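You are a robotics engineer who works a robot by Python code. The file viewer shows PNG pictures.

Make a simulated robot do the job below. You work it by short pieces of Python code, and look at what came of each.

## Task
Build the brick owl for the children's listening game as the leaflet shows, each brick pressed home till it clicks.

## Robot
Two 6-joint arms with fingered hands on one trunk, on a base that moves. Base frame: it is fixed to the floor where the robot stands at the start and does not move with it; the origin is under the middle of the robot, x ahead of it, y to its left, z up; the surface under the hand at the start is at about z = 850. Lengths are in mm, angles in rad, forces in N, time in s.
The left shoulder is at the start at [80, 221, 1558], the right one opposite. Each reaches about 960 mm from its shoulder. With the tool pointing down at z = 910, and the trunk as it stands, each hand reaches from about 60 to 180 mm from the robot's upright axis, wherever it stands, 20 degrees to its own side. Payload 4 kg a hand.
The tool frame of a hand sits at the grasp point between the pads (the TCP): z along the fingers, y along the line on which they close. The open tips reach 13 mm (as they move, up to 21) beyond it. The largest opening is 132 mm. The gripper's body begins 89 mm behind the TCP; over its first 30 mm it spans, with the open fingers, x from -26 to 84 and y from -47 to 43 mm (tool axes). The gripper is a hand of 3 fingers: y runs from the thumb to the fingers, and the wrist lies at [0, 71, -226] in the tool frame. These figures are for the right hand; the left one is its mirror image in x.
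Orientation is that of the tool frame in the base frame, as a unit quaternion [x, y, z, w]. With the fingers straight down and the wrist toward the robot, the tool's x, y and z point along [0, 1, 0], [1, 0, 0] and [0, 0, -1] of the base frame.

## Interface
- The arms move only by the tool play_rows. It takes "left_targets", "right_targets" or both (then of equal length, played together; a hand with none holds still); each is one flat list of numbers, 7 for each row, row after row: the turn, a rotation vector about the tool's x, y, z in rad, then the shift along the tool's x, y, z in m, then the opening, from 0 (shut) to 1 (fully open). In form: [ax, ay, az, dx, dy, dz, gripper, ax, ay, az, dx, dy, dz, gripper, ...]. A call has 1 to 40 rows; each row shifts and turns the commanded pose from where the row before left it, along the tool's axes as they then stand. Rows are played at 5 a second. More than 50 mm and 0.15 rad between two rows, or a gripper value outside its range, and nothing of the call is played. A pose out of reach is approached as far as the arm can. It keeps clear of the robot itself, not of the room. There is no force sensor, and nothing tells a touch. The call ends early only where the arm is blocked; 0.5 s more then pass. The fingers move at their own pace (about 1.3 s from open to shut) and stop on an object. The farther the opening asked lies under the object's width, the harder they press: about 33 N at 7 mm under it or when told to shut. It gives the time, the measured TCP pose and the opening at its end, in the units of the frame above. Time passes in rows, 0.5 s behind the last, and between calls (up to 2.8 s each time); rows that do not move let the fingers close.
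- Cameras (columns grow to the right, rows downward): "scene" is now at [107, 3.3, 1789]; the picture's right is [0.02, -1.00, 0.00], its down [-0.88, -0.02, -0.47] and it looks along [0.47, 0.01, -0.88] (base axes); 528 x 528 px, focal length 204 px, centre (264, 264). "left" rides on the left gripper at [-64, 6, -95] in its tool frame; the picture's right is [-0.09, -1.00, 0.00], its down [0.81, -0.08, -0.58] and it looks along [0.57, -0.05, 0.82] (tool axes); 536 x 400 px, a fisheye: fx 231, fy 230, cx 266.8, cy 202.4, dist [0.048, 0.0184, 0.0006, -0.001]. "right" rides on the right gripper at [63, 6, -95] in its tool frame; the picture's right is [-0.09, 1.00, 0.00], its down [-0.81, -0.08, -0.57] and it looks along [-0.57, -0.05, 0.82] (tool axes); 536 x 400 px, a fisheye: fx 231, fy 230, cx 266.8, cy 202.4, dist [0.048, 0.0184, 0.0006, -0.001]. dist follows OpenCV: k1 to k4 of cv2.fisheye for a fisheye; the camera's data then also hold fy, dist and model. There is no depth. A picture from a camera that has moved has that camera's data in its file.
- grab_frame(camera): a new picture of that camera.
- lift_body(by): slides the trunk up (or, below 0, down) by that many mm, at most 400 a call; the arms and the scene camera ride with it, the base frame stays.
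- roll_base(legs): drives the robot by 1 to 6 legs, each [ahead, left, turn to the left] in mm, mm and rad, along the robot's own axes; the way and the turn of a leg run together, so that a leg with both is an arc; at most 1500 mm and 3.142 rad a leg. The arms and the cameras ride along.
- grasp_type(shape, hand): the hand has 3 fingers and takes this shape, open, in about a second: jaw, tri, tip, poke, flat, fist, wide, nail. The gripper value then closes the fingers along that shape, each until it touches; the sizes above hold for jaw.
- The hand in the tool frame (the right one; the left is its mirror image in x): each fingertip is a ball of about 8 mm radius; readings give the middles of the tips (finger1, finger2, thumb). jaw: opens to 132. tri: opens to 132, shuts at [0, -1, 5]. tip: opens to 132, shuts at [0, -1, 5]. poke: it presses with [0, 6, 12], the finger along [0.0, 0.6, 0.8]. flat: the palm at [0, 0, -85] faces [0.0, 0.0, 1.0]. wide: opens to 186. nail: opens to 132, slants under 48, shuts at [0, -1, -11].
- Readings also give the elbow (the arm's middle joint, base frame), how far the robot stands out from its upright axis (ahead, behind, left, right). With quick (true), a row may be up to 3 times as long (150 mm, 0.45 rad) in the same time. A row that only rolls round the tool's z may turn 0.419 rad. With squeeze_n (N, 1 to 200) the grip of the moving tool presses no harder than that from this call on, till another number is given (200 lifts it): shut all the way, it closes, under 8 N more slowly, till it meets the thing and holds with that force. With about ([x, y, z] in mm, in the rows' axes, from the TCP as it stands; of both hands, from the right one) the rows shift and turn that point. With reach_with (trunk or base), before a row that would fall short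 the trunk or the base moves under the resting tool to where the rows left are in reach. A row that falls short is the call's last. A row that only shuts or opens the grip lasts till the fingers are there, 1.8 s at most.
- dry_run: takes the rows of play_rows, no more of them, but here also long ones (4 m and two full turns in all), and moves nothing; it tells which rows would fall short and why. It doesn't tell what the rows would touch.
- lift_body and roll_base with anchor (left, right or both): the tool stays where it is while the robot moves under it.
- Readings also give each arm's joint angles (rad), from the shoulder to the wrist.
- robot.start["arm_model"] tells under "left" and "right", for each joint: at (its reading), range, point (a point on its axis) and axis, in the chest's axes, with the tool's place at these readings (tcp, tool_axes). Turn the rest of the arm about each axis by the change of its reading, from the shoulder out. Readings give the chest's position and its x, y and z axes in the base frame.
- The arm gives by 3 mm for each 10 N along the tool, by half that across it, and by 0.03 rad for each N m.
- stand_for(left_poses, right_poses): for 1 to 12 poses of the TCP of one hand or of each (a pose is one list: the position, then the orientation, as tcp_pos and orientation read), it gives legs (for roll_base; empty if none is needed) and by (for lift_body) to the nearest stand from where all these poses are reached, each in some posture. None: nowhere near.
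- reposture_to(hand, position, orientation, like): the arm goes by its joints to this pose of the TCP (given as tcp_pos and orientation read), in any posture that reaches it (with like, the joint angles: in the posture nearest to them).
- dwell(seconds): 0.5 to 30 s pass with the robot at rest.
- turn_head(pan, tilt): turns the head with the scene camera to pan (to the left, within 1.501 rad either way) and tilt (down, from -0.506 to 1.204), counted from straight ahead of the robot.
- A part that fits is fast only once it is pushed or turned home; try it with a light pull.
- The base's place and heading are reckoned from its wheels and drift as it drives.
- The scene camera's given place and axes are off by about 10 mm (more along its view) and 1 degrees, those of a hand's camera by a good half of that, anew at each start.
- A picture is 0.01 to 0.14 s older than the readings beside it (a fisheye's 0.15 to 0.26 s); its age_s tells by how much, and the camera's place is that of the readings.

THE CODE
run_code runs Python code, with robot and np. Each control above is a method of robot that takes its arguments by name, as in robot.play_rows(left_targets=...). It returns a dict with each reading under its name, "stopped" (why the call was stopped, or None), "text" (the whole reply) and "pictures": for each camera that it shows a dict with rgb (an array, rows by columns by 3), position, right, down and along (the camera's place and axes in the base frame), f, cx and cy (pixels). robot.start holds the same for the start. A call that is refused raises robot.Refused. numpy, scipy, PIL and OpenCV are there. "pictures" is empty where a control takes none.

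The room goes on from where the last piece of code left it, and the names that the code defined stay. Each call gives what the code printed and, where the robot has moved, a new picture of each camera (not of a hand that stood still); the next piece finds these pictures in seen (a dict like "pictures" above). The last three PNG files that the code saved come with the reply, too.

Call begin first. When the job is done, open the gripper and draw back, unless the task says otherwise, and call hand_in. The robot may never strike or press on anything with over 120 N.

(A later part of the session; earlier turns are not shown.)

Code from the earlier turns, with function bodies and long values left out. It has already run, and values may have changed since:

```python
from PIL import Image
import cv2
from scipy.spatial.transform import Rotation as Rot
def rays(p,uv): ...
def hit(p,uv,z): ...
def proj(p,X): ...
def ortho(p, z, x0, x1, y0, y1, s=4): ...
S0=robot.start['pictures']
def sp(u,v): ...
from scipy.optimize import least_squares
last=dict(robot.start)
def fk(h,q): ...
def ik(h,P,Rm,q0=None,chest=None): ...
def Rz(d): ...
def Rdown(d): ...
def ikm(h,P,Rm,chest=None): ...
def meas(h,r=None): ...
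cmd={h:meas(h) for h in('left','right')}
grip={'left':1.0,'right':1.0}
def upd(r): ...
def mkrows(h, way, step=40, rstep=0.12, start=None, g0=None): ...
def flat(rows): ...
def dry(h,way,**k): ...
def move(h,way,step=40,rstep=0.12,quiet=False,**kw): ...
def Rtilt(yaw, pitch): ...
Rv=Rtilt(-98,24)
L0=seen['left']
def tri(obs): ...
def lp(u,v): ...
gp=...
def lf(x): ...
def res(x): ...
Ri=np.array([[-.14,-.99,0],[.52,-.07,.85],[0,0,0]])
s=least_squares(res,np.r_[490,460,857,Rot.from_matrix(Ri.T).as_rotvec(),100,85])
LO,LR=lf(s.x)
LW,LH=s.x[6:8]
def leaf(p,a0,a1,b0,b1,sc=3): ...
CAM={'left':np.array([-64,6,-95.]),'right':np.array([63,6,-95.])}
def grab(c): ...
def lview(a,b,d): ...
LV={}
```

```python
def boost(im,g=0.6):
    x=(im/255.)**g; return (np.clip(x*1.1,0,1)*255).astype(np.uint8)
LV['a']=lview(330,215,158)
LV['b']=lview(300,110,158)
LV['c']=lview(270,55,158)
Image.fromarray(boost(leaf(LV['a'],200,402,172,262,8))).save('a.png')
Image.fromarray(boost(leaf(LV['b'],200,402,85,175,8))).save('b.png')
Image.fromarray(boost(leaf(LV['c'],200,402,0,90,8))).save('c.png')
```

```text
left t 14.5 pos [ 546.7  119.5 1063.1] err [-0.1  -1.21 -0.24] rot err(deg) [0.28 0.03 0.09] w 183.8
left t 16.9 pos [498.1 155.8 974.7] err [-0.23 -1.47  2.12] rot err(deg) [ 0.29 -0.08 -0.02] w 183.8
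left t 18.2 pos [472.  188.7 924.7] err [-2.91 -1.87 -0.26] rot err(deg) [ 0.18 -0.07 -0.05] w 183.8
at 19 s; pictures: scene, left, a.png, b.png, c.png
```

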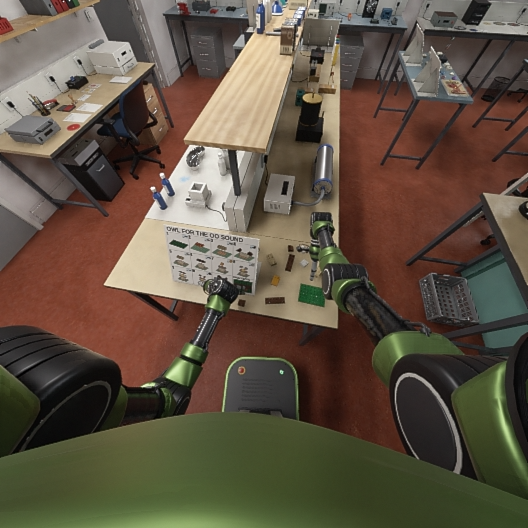

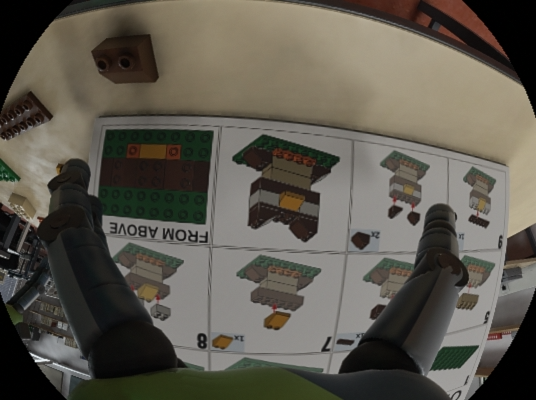

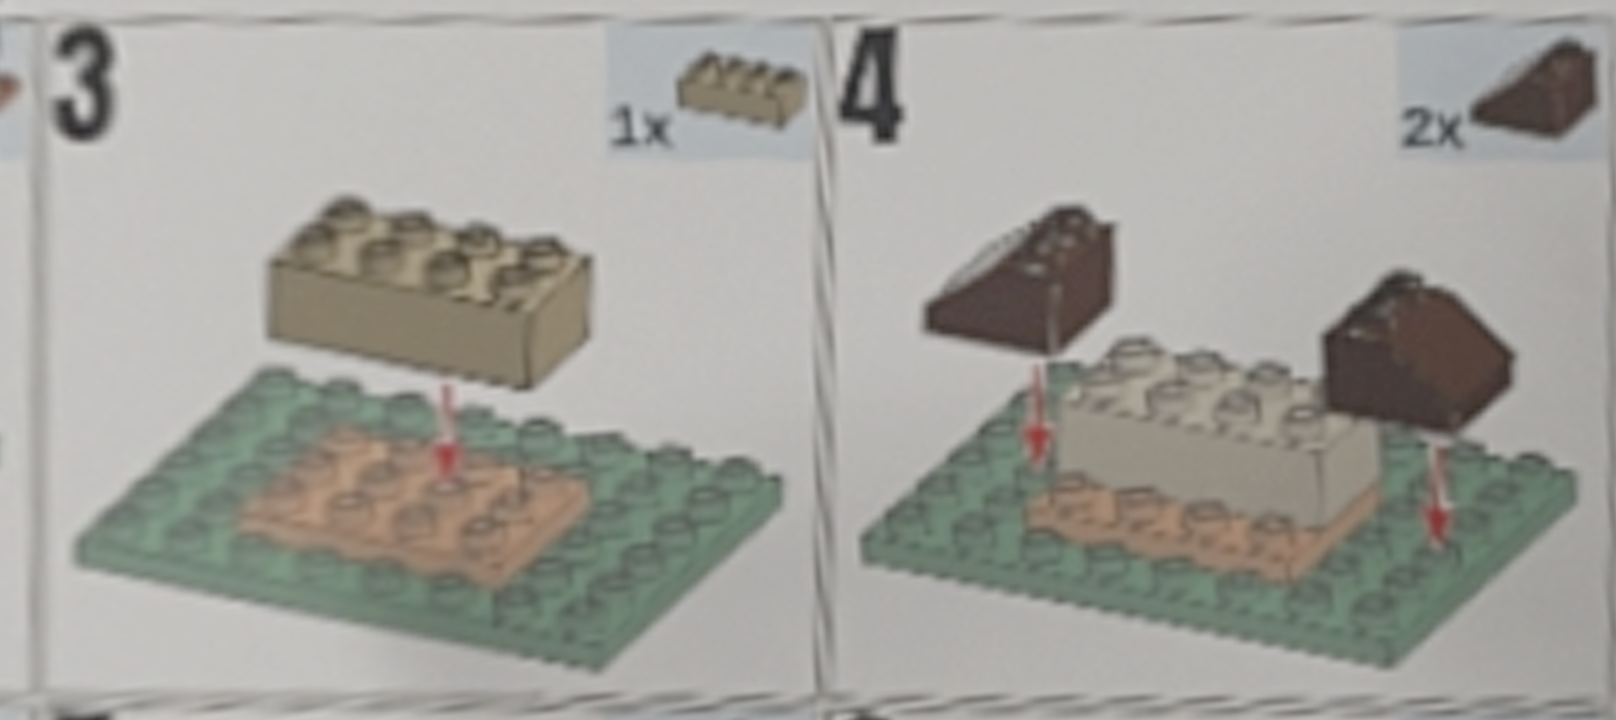

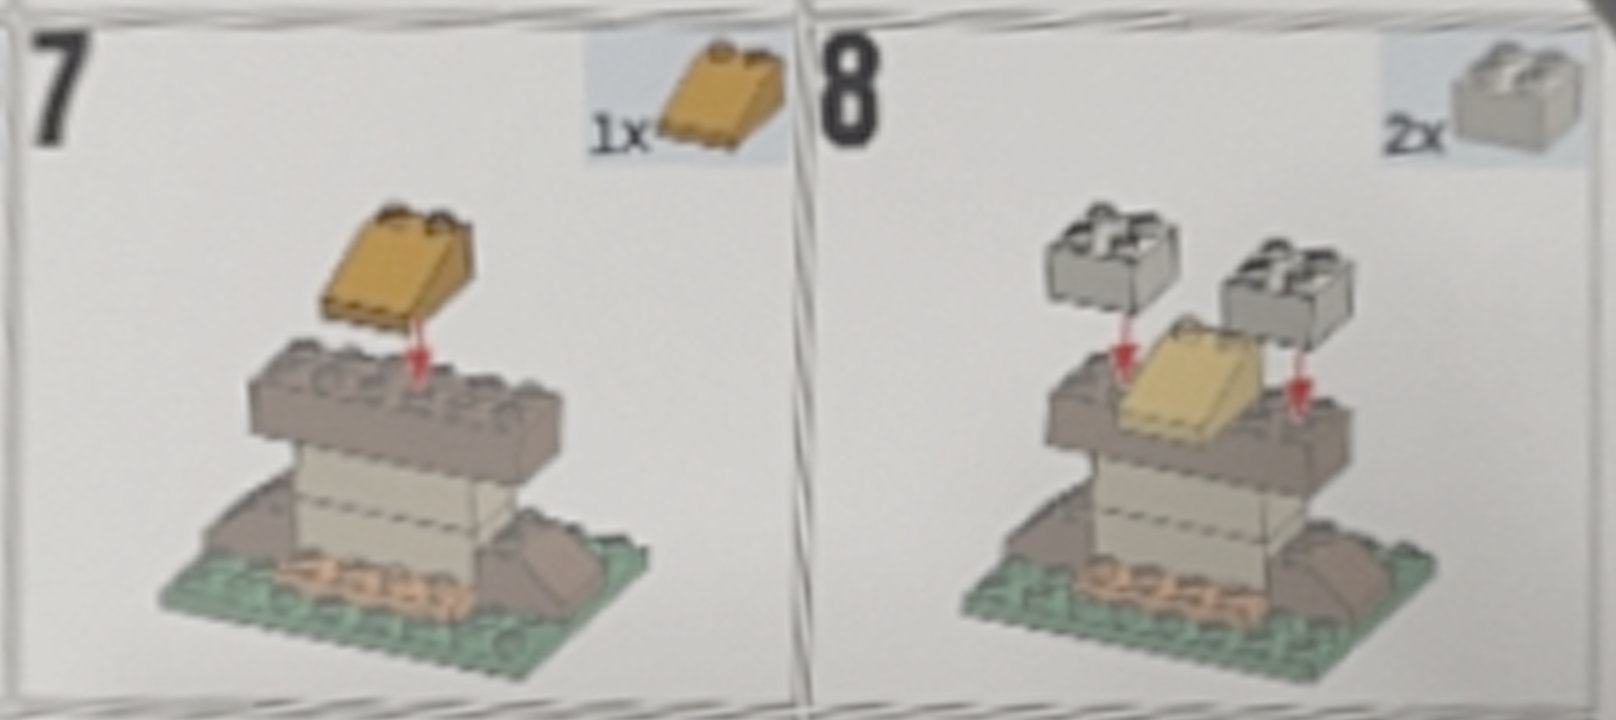

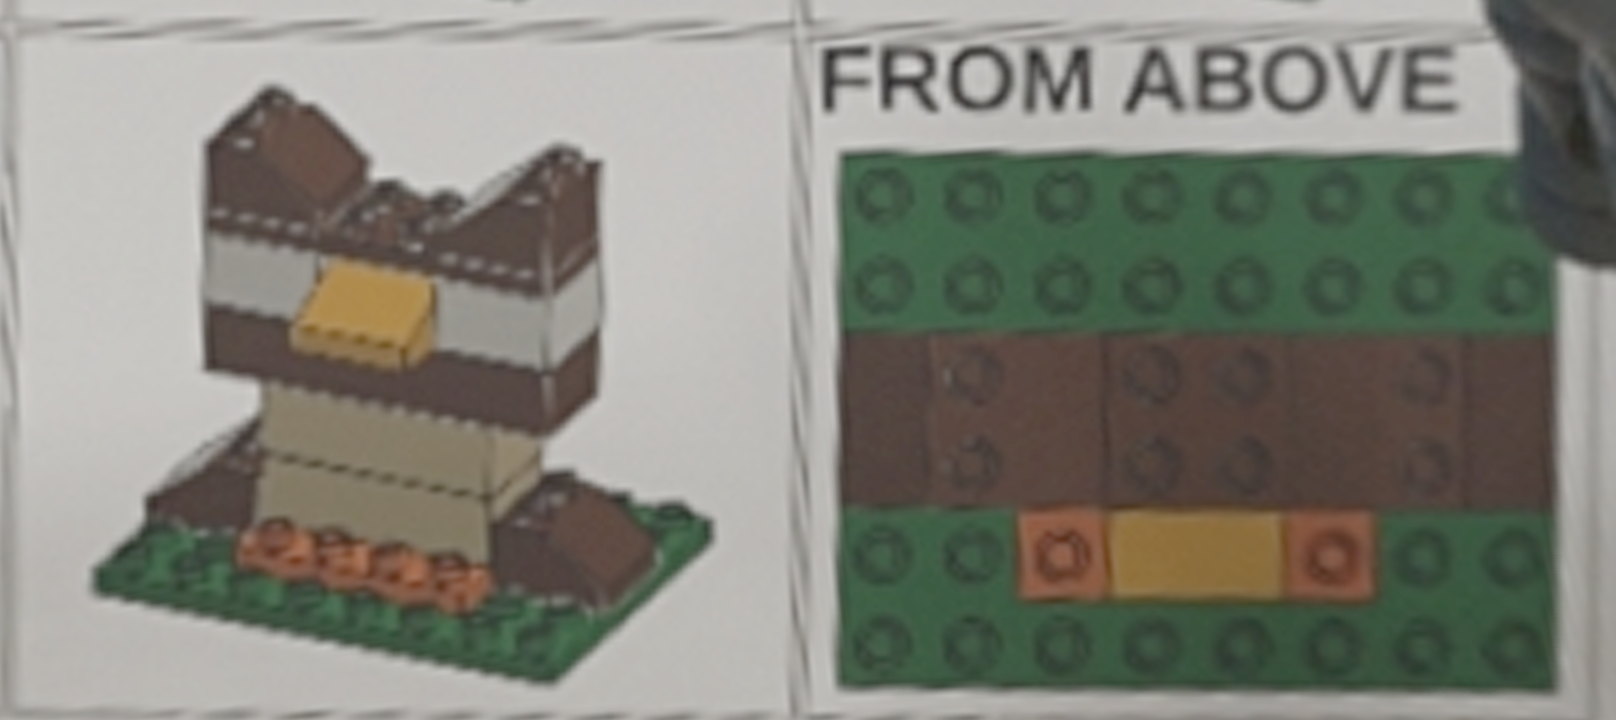

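```python
move('left',[([400,200,1000],Rv),([380,450,1080],Rdown(-98))])
way=[([580,-220,960],Rdown(45)),([560,-220,1000],Rdown(90)),([500,-180,1040],Rdown(90))]
dry('right',way)
r=move('right',way)
```

```text
left t 21.8 pos [ 377.4  449.3 1083.8] err [-2.6 -0.7  3.8] rot err(deg) [ 0.34 -0.02 -0.02] w 183.8
rows 17 my ik worst 9.9 [-0.26  0.16  0.    1.73 -0.74 -1.98 -1.59]
right hand would fall short: row 1, 2, 3, 5, 7, 8, 9, 15, 16, 17 (row 1: joint 5 at its end (1 is at the shoulder); short by 4.0 mm and 0.052 rad; another posture of the arm reaches the last pose; with reach_with the robot looks for a place from which the rows are in reach)
right fingertips at the last pose, as now bent (base frame): [[487.0, -106.0, 1034.0], [511.0, -106.0, 1035.0], [499.0, -255.0, 1036.0]]
!!! time_s: 22.6
left_tcp_pos: [377.3, 449.3, 1083.3]
left_orientation: [0.998, -0.07, 0.0, -0.003]
left_gripper_width: 183.8
left_shape: wide
left_fingertips: [[-11.4, 100.8, -11.5], [12.3, 101.1, -12.2], [0.0, -101.7, -13.6]]
left_joint angles: [0.508, -0.086, 0.0, 2.149, -0.539, -1.583, -2.36]
left_elbow: [85.1, 221.7, 1178.7]
right_tcp_pos: [600.3, -220.3, 942.6]
right_orientation: [0.687, 0.727, -0.002, 0.0]
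right_gripper_width: 131.9
right_shape: jaw
right_fingertips: [[11.7, 74.4, 5.7], [-12.1, 73.5, 4.0], [0.1, -75.0, 3.8]]
right_joint angles: [-0.007, 0.688, 0.0, 0.63, -0.035, -2.016, -0.052]
right_elbow: [345.8, -220.5, 1291.6]
right hand out of reach, approached as far as the arm can: row 1 (row 1: joint 5 at its end (1 is at the shoulder); short by 4.0 mm and 0.052 rad)
right joints allow a turn about the tool's z of: [2.967, -2.967]
trunk travel left (down, up): [-811.0, 29.0]
robot x, y, heading: [1.7, -1.7, -0.001]
stands out: [727.0, 290.0, 565.0, 292.0]
chest position: [4.1, 0.6, 1557.9]
chest axes: [[1.0, 0.0, -0.0026], [0.0, 1.0, -0.0004], [0.0026, 0.0004, 1.0]]
head pan, tilt: [0.021, 1.082]
right t 22.6 pos [ 600.3 -220.3  942.6] err [100.3 -40.3 -97.4] rot err(deg) [ -0.25  -0.   -86.76] w 131.9
at 23 s; pictures: scene, right, left
```

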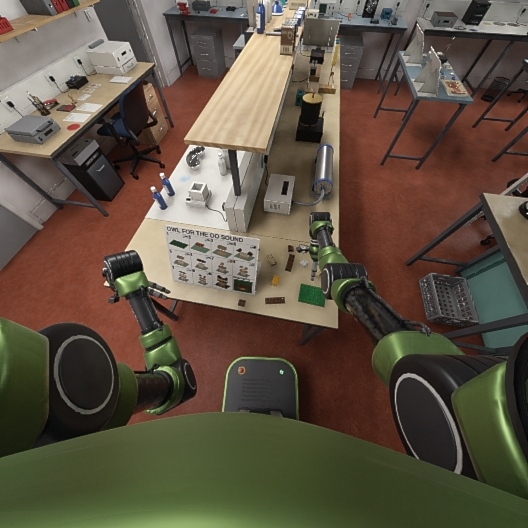

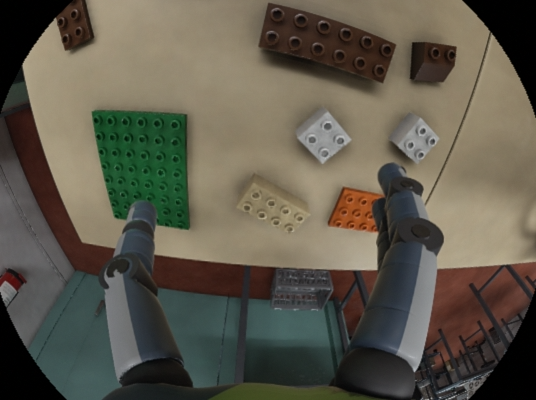

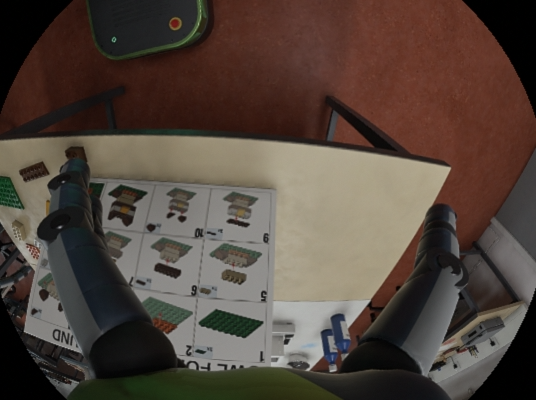

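```python
def check(h,poses,margin=0.0):
    q=last[h+'_joint angles']; worst=0
    for P,R in poses:
        q,e=ik(h,P,R,q); worst=max(worst,e)
    return worst,q
class Fail(Exception): pass
def move(h,way,step=40,rstep=0.12,quiet=False,chk=True,**kw):
    rows,poses,g=mkrows(h,way,step,rstep)
    if chk:
        w,q=check(h,poses)
        if w>1.5: raise Fail('unreachable %.1f %s'%(w,q))
    for i in range(0,len(rows),40):
        r=upd(robot.play_rows(**{h+'_targets':flat(rows[i:i+40])},**kw))
        cmd[h]=poses[min(i+40,len(rows))-1]; grip[h]=g
        if r['stopped'] or 'short' in r['text'] or 'out of reach' in r['text']:
            cmd[h]=meas(h)
            print('!!!',r['text']); raise Fail('stopped')
    P,R=meas(h)
    if not quiet: print(h,'t',r['time_s'],'pos',P,'err',P-cmd[h][0],'rot err(deg)',np.degrees(Rot.from_matrix(R@cmd[h][1].T).as_rotvec()),'w',r[h+'_gripper_width'])
    return r
def Ry(d): return Rot.from_euler('y',d,degrees=True).as_matrix()
def Rx(d): return Rot.from_euler('x',d,degrees=True).as_matrix()
cmd['right']=meas('right')
way=[([600,-220,945],Ry(-6)@Rdown(5)),([590,-220,960],Ry(-8)@Rdown(45)),([560,-220,1000],Ry(-5)@Rdown(95)),([500,-180,1020],Rdown(100))]
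dry('right',way)
r=move('right',way)
```

```text
rows 17 my ik worst 4.6 [-0.27  0.12  0.    1.72 -0.73 -1.84 -1.68]
right hand would fall short: row 1, 2, 4 (row 1: joint 5 at its end (1 is at the shoulder); short by 3.0 mm and 0.105 rad; another posture of the arm reaches the last pose; with reach_with the robot looks for a place from which the rows are in reach)
right fingertips at the last pose, as now bent (base frame): [[473.0, -110.0, 1016.0], [497.0, -106.0, 1016.0], [511.0, -254.0, 1017.0]]
Traceback (most recent call last):
  File "code12", line 27, in <module>
    r=move('right',way)
  File "code12", line 12, in move
    if w>1.5: raise Fail('unreachable %.1f %s'%(w,q))
              ^^^^^^^^^^^^^^^^^^^^^^^^^^^^^^^^^^^^^^^
Fail: unreachable 4.6 [-0.27  0.12  0.    1.72 -0.73 -1.84 -1.68]
at 23 s; pictures: scene
```

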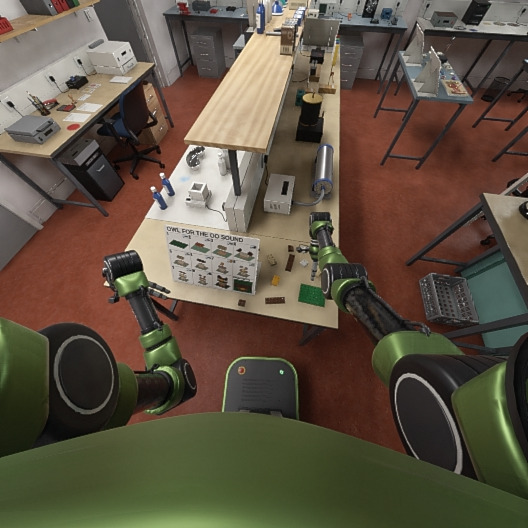

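```python
def fkb(h,q):
    p,R,_=fk(h,q); C=np.array(last['chest axes']).T
    return C@p+np.array(last['chest position']),C@R
def jway(h,P,Rm,n=14):
    q0=np.array(last[h+'_joint angles']); q1,e=ikm(h,P,Rm); print(q1,e)
    P0,R0_=fkb(h,q0); dP=cmd[h][0]-P0
    return [(fkb(h,q0+(q1-q0)*t)[0]+dP*(1-t),fkb(h,q0+(q1-q0)*t)[1]) for t in np.linspace(0,1,n+1)[1:]]
way=jway('right',[540,-200,1020],Rdown(100),16)
for P,R in way: print(P,R[:,2])
dry('right',way)
```

```text
[-0.2   0.21  0.    1.6  -0.72 -1.77 -1.71] 1.8361555526557239e-13
[ 605.4  -214.67  942.19] [ 0.04  0.03 -1.  ]
[ 609.14 -209.09  942.73] [ 0.07  0.05 -1.  ]
[ 611.49 -203.69  944.14] [ 0.1   0.08 -0.99]
[ 612.46 -198.61  946.33] [ 0.11  0.1  -0.99]
[ 612.07 -193.97  949.2 ] [ 0.13  0.12 -0.98]
[ 610.36 -189.9   952.71] [ 0.13  0.14 -0.98]
[ 607.41 -186.52  956.8 ] [ 0.13  0.15 -0.98]
[ 603.3  -183.95  961.44] [ 0.12  0.16 -0.98]
[ 598.11 -182.27  966.61] [ 0.11  0.16 -0.98]
[ 591.95 -181.57  972.33] [ 0.1   0.16 -0.98]
[ 584.91 -181.91  978.6 ] [ 0.09  0.15 -0.98]
[ 577.1  -183.33  985.46] [ 0.07  0.13 -0.99]
[ 568.63 -185.86  992.97] [ 0.05  0.11 -0.99]
[ 559.57 -189.49 1001.18] [ 0.03  0.08 -1.  ]
[ 550.   -194.22 1010.17] [ 0.02  0.04 -1.  ]
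[ 540. -200. 1020.] [-0.  0. -1.]
rows 16 my ik worst 0.0 [-0.2   0.21  0.    1.6  -0.72 -1.77 -1.71]
every row is in reach
right fingertips at the last pose, as now bent (base frame): [[513.0, -130.0, 1016.0], [537.0, -126.0, 1016.0], [551.0, -274.0, 1017.0]]
at 23 s; pictures: scene
```

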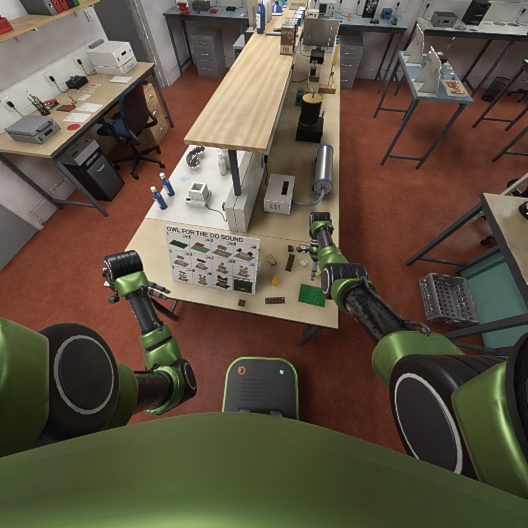

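```python
move('right',way)
move('right',[([500,-120,1020],Rdown(100))])
robot.dwell(seconds=0.5)
V0=grab('right')
Image.fromarray(ortho(V0,860,300,850,-400,200,2)).save('a.png')
```

```text
right t 26.2 pos [ 538.6 -199.8 1019.6] err [-1.4  0.2 -0.4] rot err(deg) [ 0.11  0.01 -0.13] w 131.9
right t 28.0 pos [ 496.1 -120.1 1020.5] err [-3.9 -0.1  0.5] rot err(deg) [ 0.11  0.01 -0.24] w 131.9
at 28 s; pictures: scene, right, a.png
```

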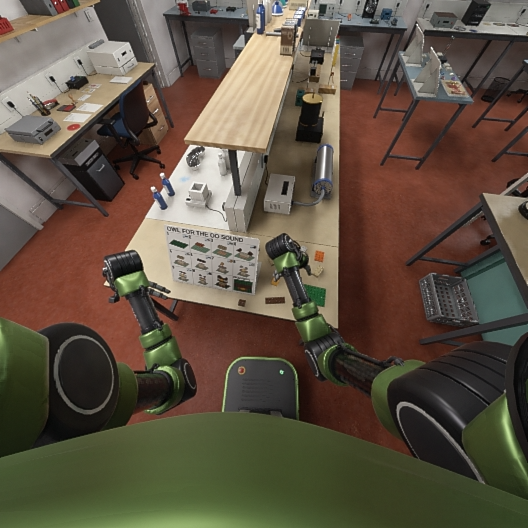

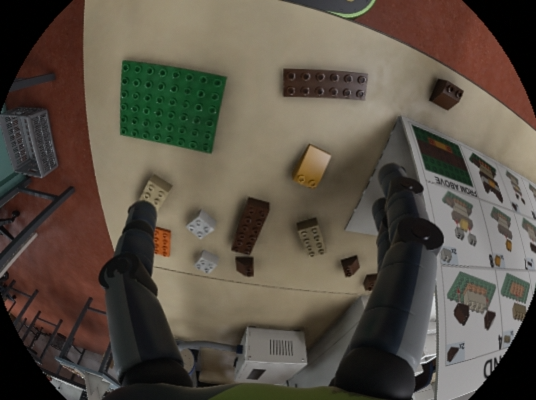

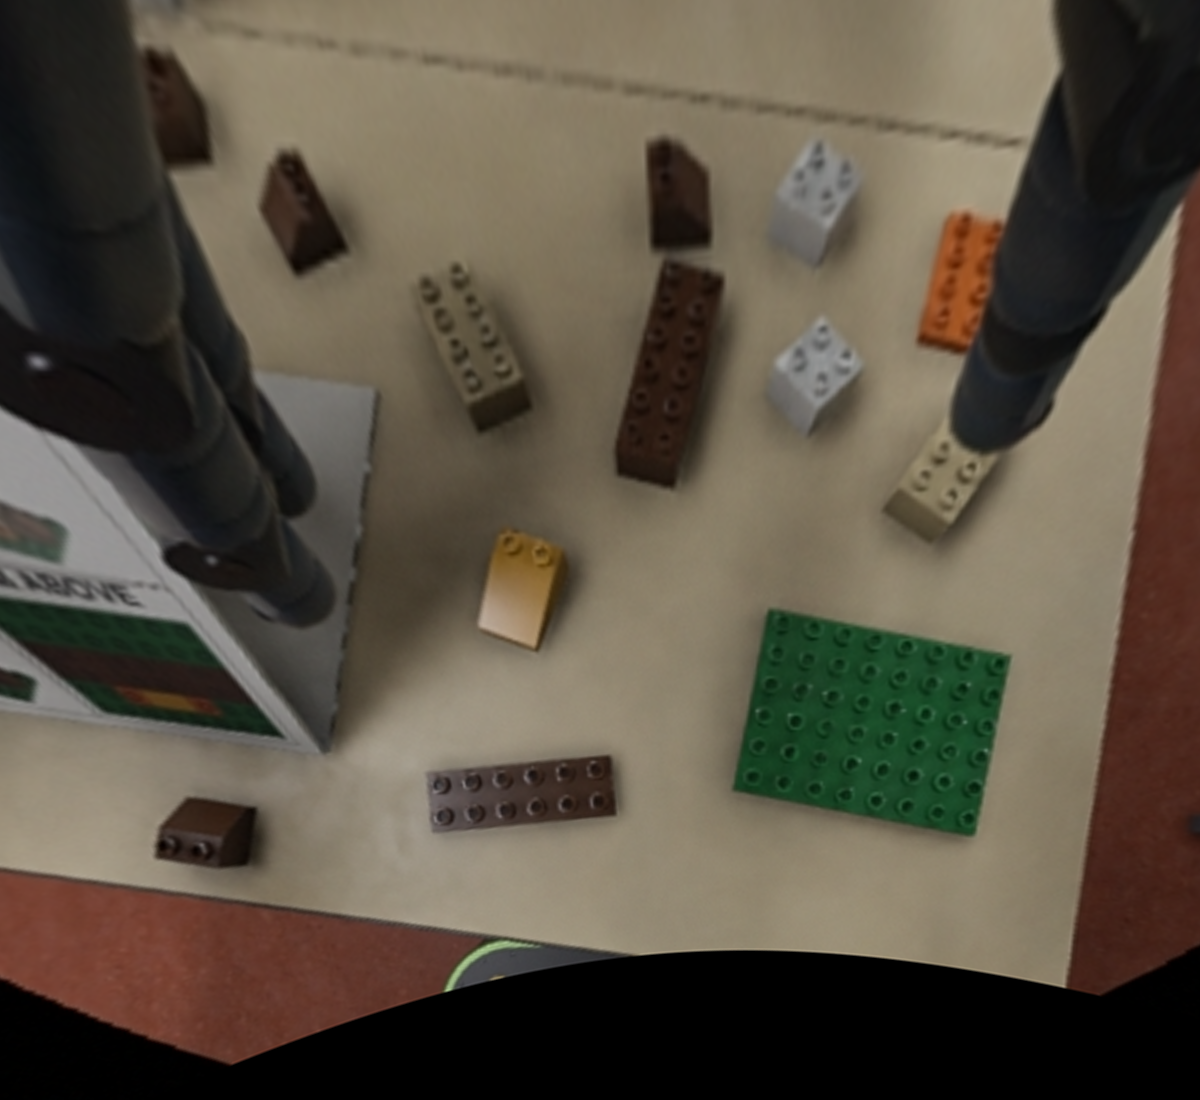

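```python
def setgrip(h,g,n=1,**kw):
    r=upd(robot.play_rows(**{h+'_targets':[0,0,0,0,0,0,float(g)]*n},**kw)); grip[h]=g
    return r
ims=[]
for sh in ('jaw','tri','tip','nail'):
    upd(robot.grasp_type(shape=sh,hand='right'))
    row=[]
    for g in (0.45,32/132,0.1,0.0):
        r=setgrip('right',g)
        print(sh,round(g,2),r['right_gripper_width'],r['right_fingertips'],r['right_tcp_pos'],r['right_orientation'])
        if g in(32/132,0.0): row.append(grab('right')['rgb'][100:400,100:440])
    ims.append(np.vstack(row))
Image.fromarray(boost(np.hstack(ims))).save('a.png')
```

```text
jaw 0.45 58.6 [[11.8, 36.7, 5.3], [-11.6, 37.7, 5.9], [-0.4, -39.5, 4.4]] [495.9, -120.2, 1020.3] [-0.085, 0.996, 0.001, -0.001]
jaw 0.24 32.4 [[12.0, 22.9, 4.5], [-11.6, 23.2, 4.6], [0.2, -24.6, 3.9]] [495.9, -120.2, 1020.3] [-0.085, 0.996, 0.001, -0.001]
jaw 0.1 12.0 [[11.9, 13.8, 5.0], [-12.4, 13.8, 5.7], [0.3, -14.2, 3.3]] [495.9, -120.2, 1020.3] [-0.085, 0.996, 0.001, -0.001]
jaw 0.0 0.0 [[11.1, -0.7, 2.1], [-12.1, -1.0, 2.6], [-0.2, 2.5, -0.9]] [495.9, -120.2, 1020.3] [-0.085, 0.996, 0.001, -0.001]
tri 0.45 57.4 [[11.6, 38.2, 5.1], [-11.9, 36.2, 4.8], [-0.5, -37.4, 3.3]] [495.9, -120.2, 1020.3] [-0.085, 0.996, 0.001, -0.001]
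tri 0.24 30.4 [[11.7, 23.6, 5.1], [-12.3, 24.1, 4.8], [-0.6, -23.9, 3.9]] [495.9, -120.2, 1020.3] [-0.085, 0.996, 0.001, -0.001]
tri 0.1 11.4 [[11.9, 10.5, 4.3], [-12.1, 10.2, 3.2], [0.1, -9.8, 2.0]] [495.9, -120.2, 1020.3] [-0.085, 0.996, 0.001, -0.001]
tri 0.0 0.2 [[12.1, 0.7, 2.7], [-11.2, 0.4, 3.6], [0.0, 2.1, -1.5]] [495.9, -120.2, 1020.3] [-0.085, 0.996, 0.001, -0.001]
tip 0.45 56.0 [[11.9, 35.9, 5.6], [-11.7, 36.7, 5.9], [-0.2, -36.9, 3.6]] [495.9, -120.2, 1020.3] [-0.085, 0.996, 0.001, -0.001]
tip 0.24 30.1 [[11.9, 22.5, 4.9], [-12.9, 23.9, 5.2], [0.2, -23.1, 4.1]] [495.9, -120.2, 1020.3] [-0.085, 0.996, 0.001, -0.001]
tip 0.1 12.9 [[12.4, 11.1, 3.6], [-12.3, 11.7, 4.1], [0.6, -11.1, 1.8]] [495.9, -120.2, 1020.3] [-0.085, 0.996, 0.001, -0.001]
tip 0.0 0.0 [[12.3, 2.3, 3.1], [-12.2, 2.2, 2.9], [-0.4, -0.5, 1.4]] [495.9, -120.2, 1020.3] [-0.085, 0.996, 0.001, -0.001]
nail 0.45 59.9 [[12.7, 34.4, -2.8], [-12.4, 34.6, -2.9], [0.1, -34.8, -4.4]] [495.9, -120.2, 1020.3] [-0.085, 0.996, 0.001, -0.001]
nail 0.24 31.2 [[11.4, 22.1, -11.5], [-12.2, 23.5, -10.4], [-0.6, -23.9, -12.6]] [495.9, -120.2, 1020.3] [-0.085, 0.996, 0.001, -0.001]
nail 0.1 12.5 [[11.4, 14.6, -11.1], [-12.1, 14.1, -11.8], [-0.4, -15.2, -12.1]] [495.9, -120.2, 1020.3] [-0.085, 0.996, 0.001, -0.001]
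nail 0.0 0.0 [[11.5, 0.8, -13.5], [-12.9, 1.2, -13.7], [0.0, -0.2, -17.7]] [495.9, -120.2, 1020.3] [-0.085, 0.996, 0.001, -0.001]
at 54 s; pictures: scene, right, a.png
```

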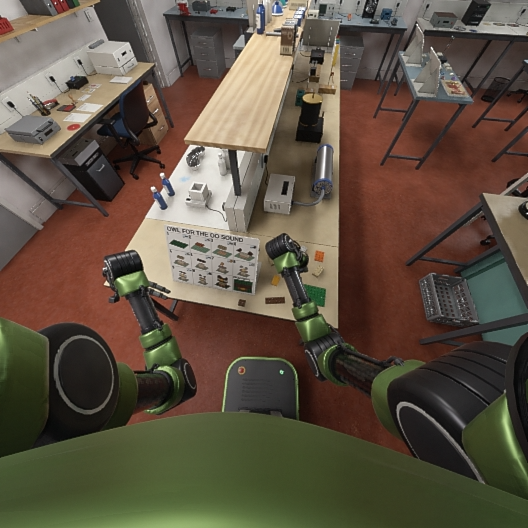

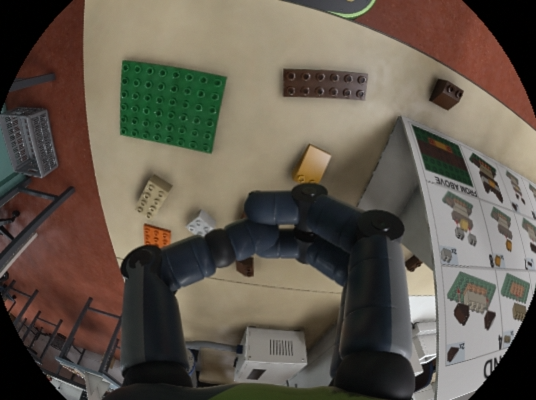

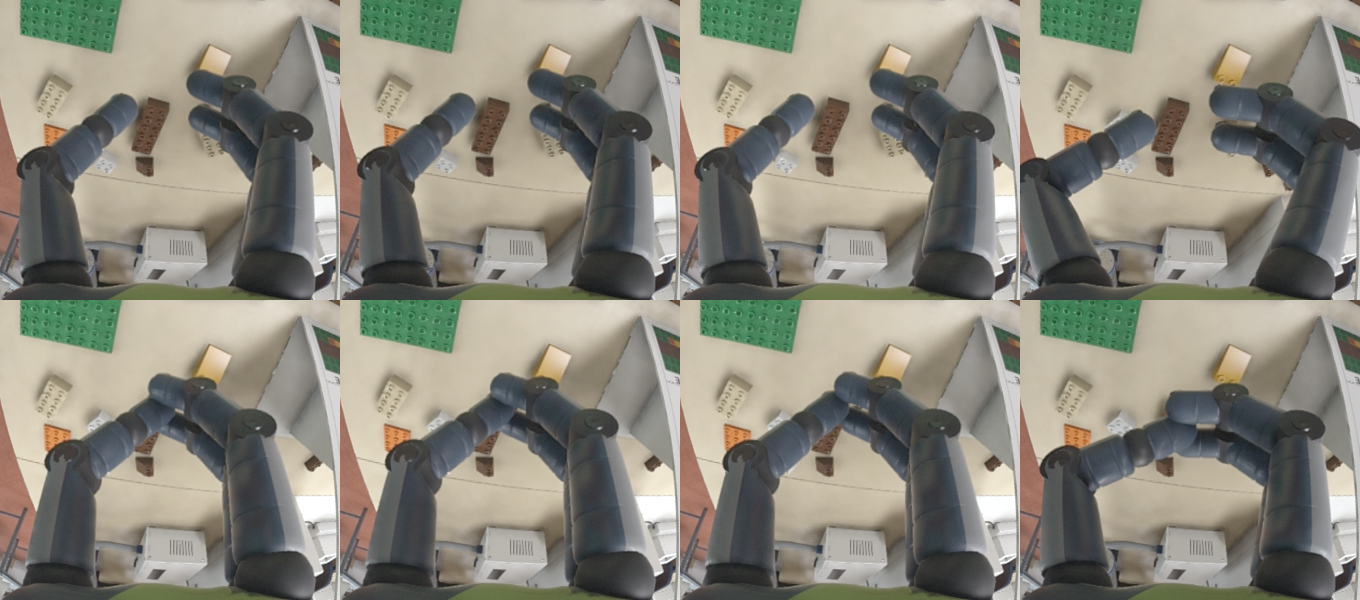

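```python
upd(robot.grasp_type(shape='jaw',hand='right')); grip['right']=1.0
def snap(h='right',wait=0.6):
    if wait: upd(robot.dwell(seconds=wait))
    r=robot.grab_frame(camera=h); upd(r)
    p=dict(r['pictures'][h]); p['tcp']=meas(h); p['cmd']=cmd[h]; p['tips']=np.array(last[h+'_fingertips']); p['q']=last[h+'_joint angles']; p['w']=last[h+'_gripper_width']
    return p
G=np.array([490,-238,856.])
CV=[]
def lookpose(T,R,off):
    return np.array(T)-R@np.array(off,float)
for yaw,tx,ty,off in [(100,0,0,(30,0,80)),(80,0,0,(20,0,50)),(55,0,0,(20,0,50)),(80,0,15,(20,0,60)),(100,15,0,(10,0,70)),(100,-15,0,(10,0,70)),(110,0,-18,(20,0,60)),(130,0,0,(20,0,50)),(130,0,0,(0,0,110)),(150,0,15,(20,0,60)),(165,0,0,(20,0,50)),(165,0,0,(0,0,90)),(150,12,-12,(30,0,70))]:
    R=Rdown(yaw)@Rx(tx)@Ry(ty)
    try:
        move('right',[(lookpose(G,R,off),R)])
    except Fail as e:
        print('skip',yaw,e); continue
    CV.append(snap()); print('   ',CV[-1]['tcp'][0]-cmd['right'][0],CV[-1]['q'],last['chest position'])
Image.fromarray(np.vstack([np.hstack([c['rgb'] for c in (CV+CV)[i:i+3]]) for i in range(0,12,3)])).save('a.png')
```

```text
right t 58.3 pos [ 518.3 -233.7  936.7] err [-1.24 -0.91  0.7 ] rot err(deg) [ 0.22  0.13 -0.13] w 131.9
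    [-1.14 -0.71  0.9 ] [-0.131, 0.126, 0.0, 1.473, -0.695, -1.567, -1.62] [3.9, 0.5, 1557.6]
right t 60.0 pos [ 507.  -241.9  905.9] err [-2.7  -0.43 -0.1 ] rot err(deg) [ 0.23 -0.02 -0.1 ] w 131.9
    [-2.5  -0.43  0.1 ] [-0.108, 0.175, 0.0, 1.326, -0.668, -1.696, -1.306] [4.0, 0.6, 1557.6]
right t 61.8 pos [ 504.5 -250.6  906.1] err [-1.88 -1.13  0.1 ] rot err(deg) [-0.03 -0.11 -0.02] w 131.9
    [-1.98 -1.03  0.2 ] [-0.059, 0.243, 0.0, 1.234, -0.562, -1.901, -0.969] [4.0, 0.5, 1557.6]
right t 64.2 pos [ 522.8 -244.6  909.3] err [-1.52 -0.55  0.52] rot err(deg) [ 0.05 -0.13 -0.07] w 131.9
    [-1.52 -0.35  0.82] [-0.068, 0.403, 0.0, 0.986, -0.627, -1.778, -1.429] [4.3, 0.6, 1557.6]
right t 66.3 pos [ 494.3 -218.3  925.9] err [-2.4   0.12  2.29] rot err(deg) [ 0.36 -0.06 -0.15] w 131.9
    [-2.5   0.12  1.99] [-0.311, 0.093, 0.0, 1.405, -0.944, -1.641, -1.428] [2.7, -0.4, 1558.0]
right t 68.4 pos [ 502.1 -254.9  923.6] err [-0.89 -0.79 -0.01] rot err(deg) [ 0.26 -0.26  0.04] w 131.9
    [-1.09 -0.79 -0.41] [0.061, 0.098, 0.0, 1.504, -0.421, -1.494, -1.794] [4.1, -1.0, 1558.8]
right t 70.4 pos [ 488.3 -238.9  920.1] err [-2.15 -1.06  0.86] rot err(deg) [ 0.11 -0.1   0.08] w 131.9
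    [-2.55 -0.86  0.66] [-0.075, -0.162, 0.0, 1.707, -0.658, -1.134, -1.569] [3.0, 0.5, 1558.6]
right t 72.2 pos [ 503.8 -225.8  907.6] err [-1.52 -0.66  1.6 ] rot err(deg) [ 0.19 -0.18  0.13] w 131.9
    [-1.72 -0.66  1.6 ] [-0.126, 0.002, 0.0, 1.532, -0.62, -1.18, -2.004] [3.0, 0.7, 1558.3]
right t 73.8 pos [ 487.2 -238.6  968.6] err [-2.8 -0.6  2.6] rot err(deg) [ 0.37 -0.35  0.13] w 131.9
    [-2.9 -0.5  2.4] [-0.098, -0.056, 0.0, 1.773, -0.576, -1.316, -2.136] [2.5, 1.2, 1557.9]
right t 75.6 pos [ 506.  -208.6  910.1] err [-1.42 -0.78  1.32] rot err(deg) [-0.03  0.12  0.05] w 131.9
    [-1.62 -0.78  1.52] [-0.241, 0.07, 0.0, 1.443, -0.682, -1.192, -2.316] [3.1, 1.6, 1558.2]
right t 77.4 pos [ 494.2 -219.8  906.4] err [-0.98 -1.12  0.4 ] rot err(deg) [0.02 0.16 0.14] w 131.9
    [-1.08 -1.02  0.3 ] [-0.052, -0.094, 0.0, 1.634, -0.258, -0.883, -2.73] [1.4, 0.7, 1558.2]
right t 78.9 pos [ 488.5 -238.6  946.8] err [-1.5 -0.6  0.8] rot err(deg) [-0.07  0.09  0.05] w 131.9
    [-1.5 -0.3  0.7] [0.003, -0.113, 0.0, 1.773, -0.195, -0.986, -2.831] [1.3, 0.6, 1558.2]
right t 80.7 pos [ 483.2 -217.8  930.1] err [-0.74 -0.38  1.02] rot err(deg) [ 0.25 -0.24  0.19] w 131.9
    [-0.64 -0.48  0.92] [-0.063, -0.265, 0.0, 1.787, -0.487, -0.686, -2.255] [0.9, 0.7, 1558.2]
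at 81 s; pictures: scene, right, a.png
```

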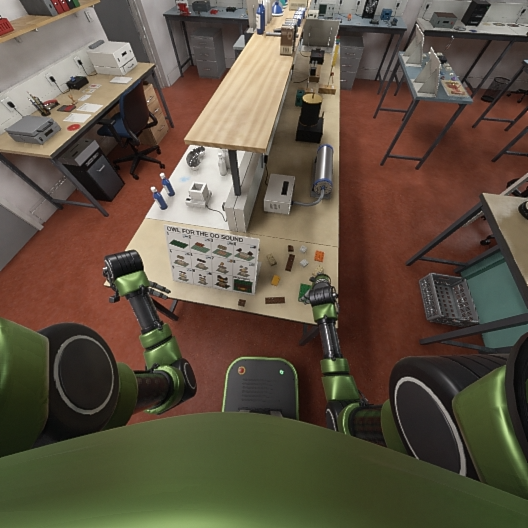

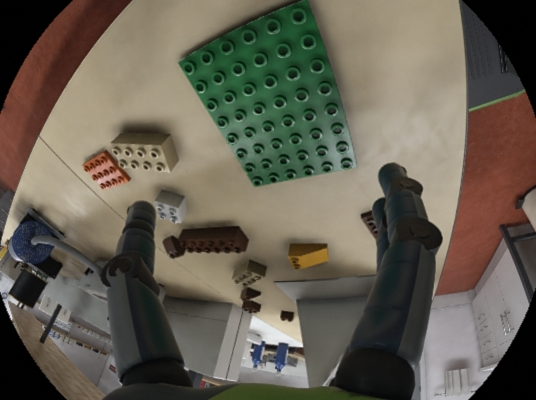

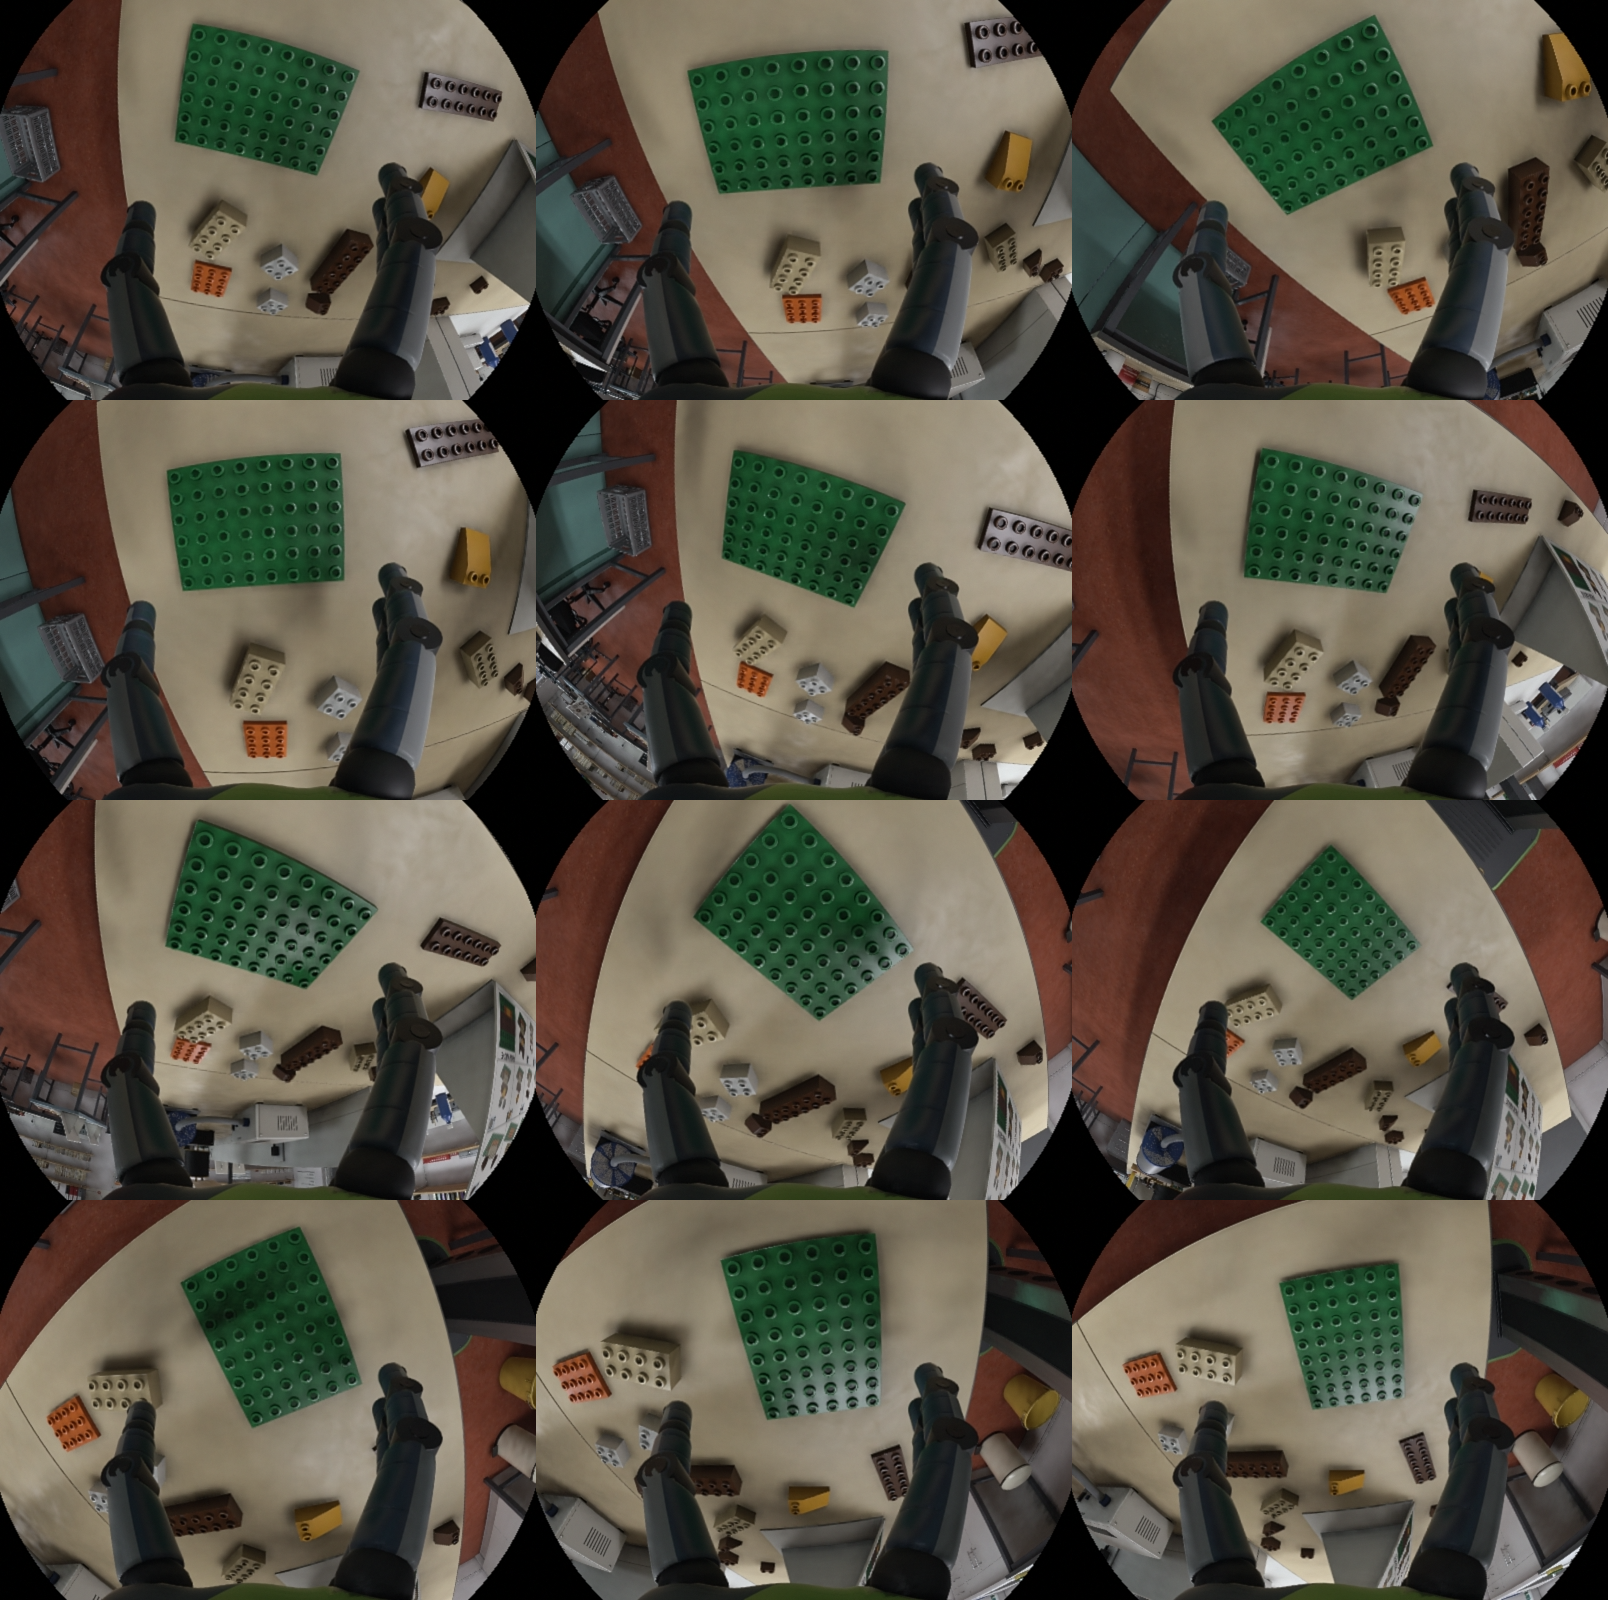

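```python
import pickle
pickle.dump(CV,open('cv.pkl','wb'))
Image.fromarray(boost(CV[10]['rgb'][20:240,30:370])).resize((1700,1100),Image.BICUBIC).save('a.png')
Image.fromarray(boost(ortho(CV[1],860,420,560,-320,-160,8))).save('b.png')
for c in CV[:5]:
    P,R=c['tcp']; print(R.T@(c['position']-P), (R.T@np.array([c['right'],c['down'],c['along']]).T).T.ravel().round(4).tolist())
```

```text
[ 63.35   5.82 -95.27] [-0.0915, 0.9959, -0.0002, -0.8138, -0.0748, -0.5762, -0.5739, -0.0524, 0.8173]
[ 62.25   6.37 -97.05] [-0.0924, 0.9957, 0.0004, -0.8154, -0.0754, -0.574, -0.5714, -0.0534, 0.8189]
[ 62.31   6.25 -94.85] [-0.0933, 0.9957, 0.0022, -0.8144, -0.0749, -0.5754, -0.5727, -0.0554, 0.8179]
[ 62.94   6.23 -96.57] [-0.0922, 0.9957, -0.0025, -0.8159, -0.0769, -0.5731, -0.5709, -0.0508, 0.8195]
[ 62.96   5.6  -93.7 ] [-0.0941, 0.9955, 0.0008, -0.8153, -0.0767, -0.574, -0.5714, -0.0547, 0.8188]
at 81 s; pictures: a.png, b.png
```

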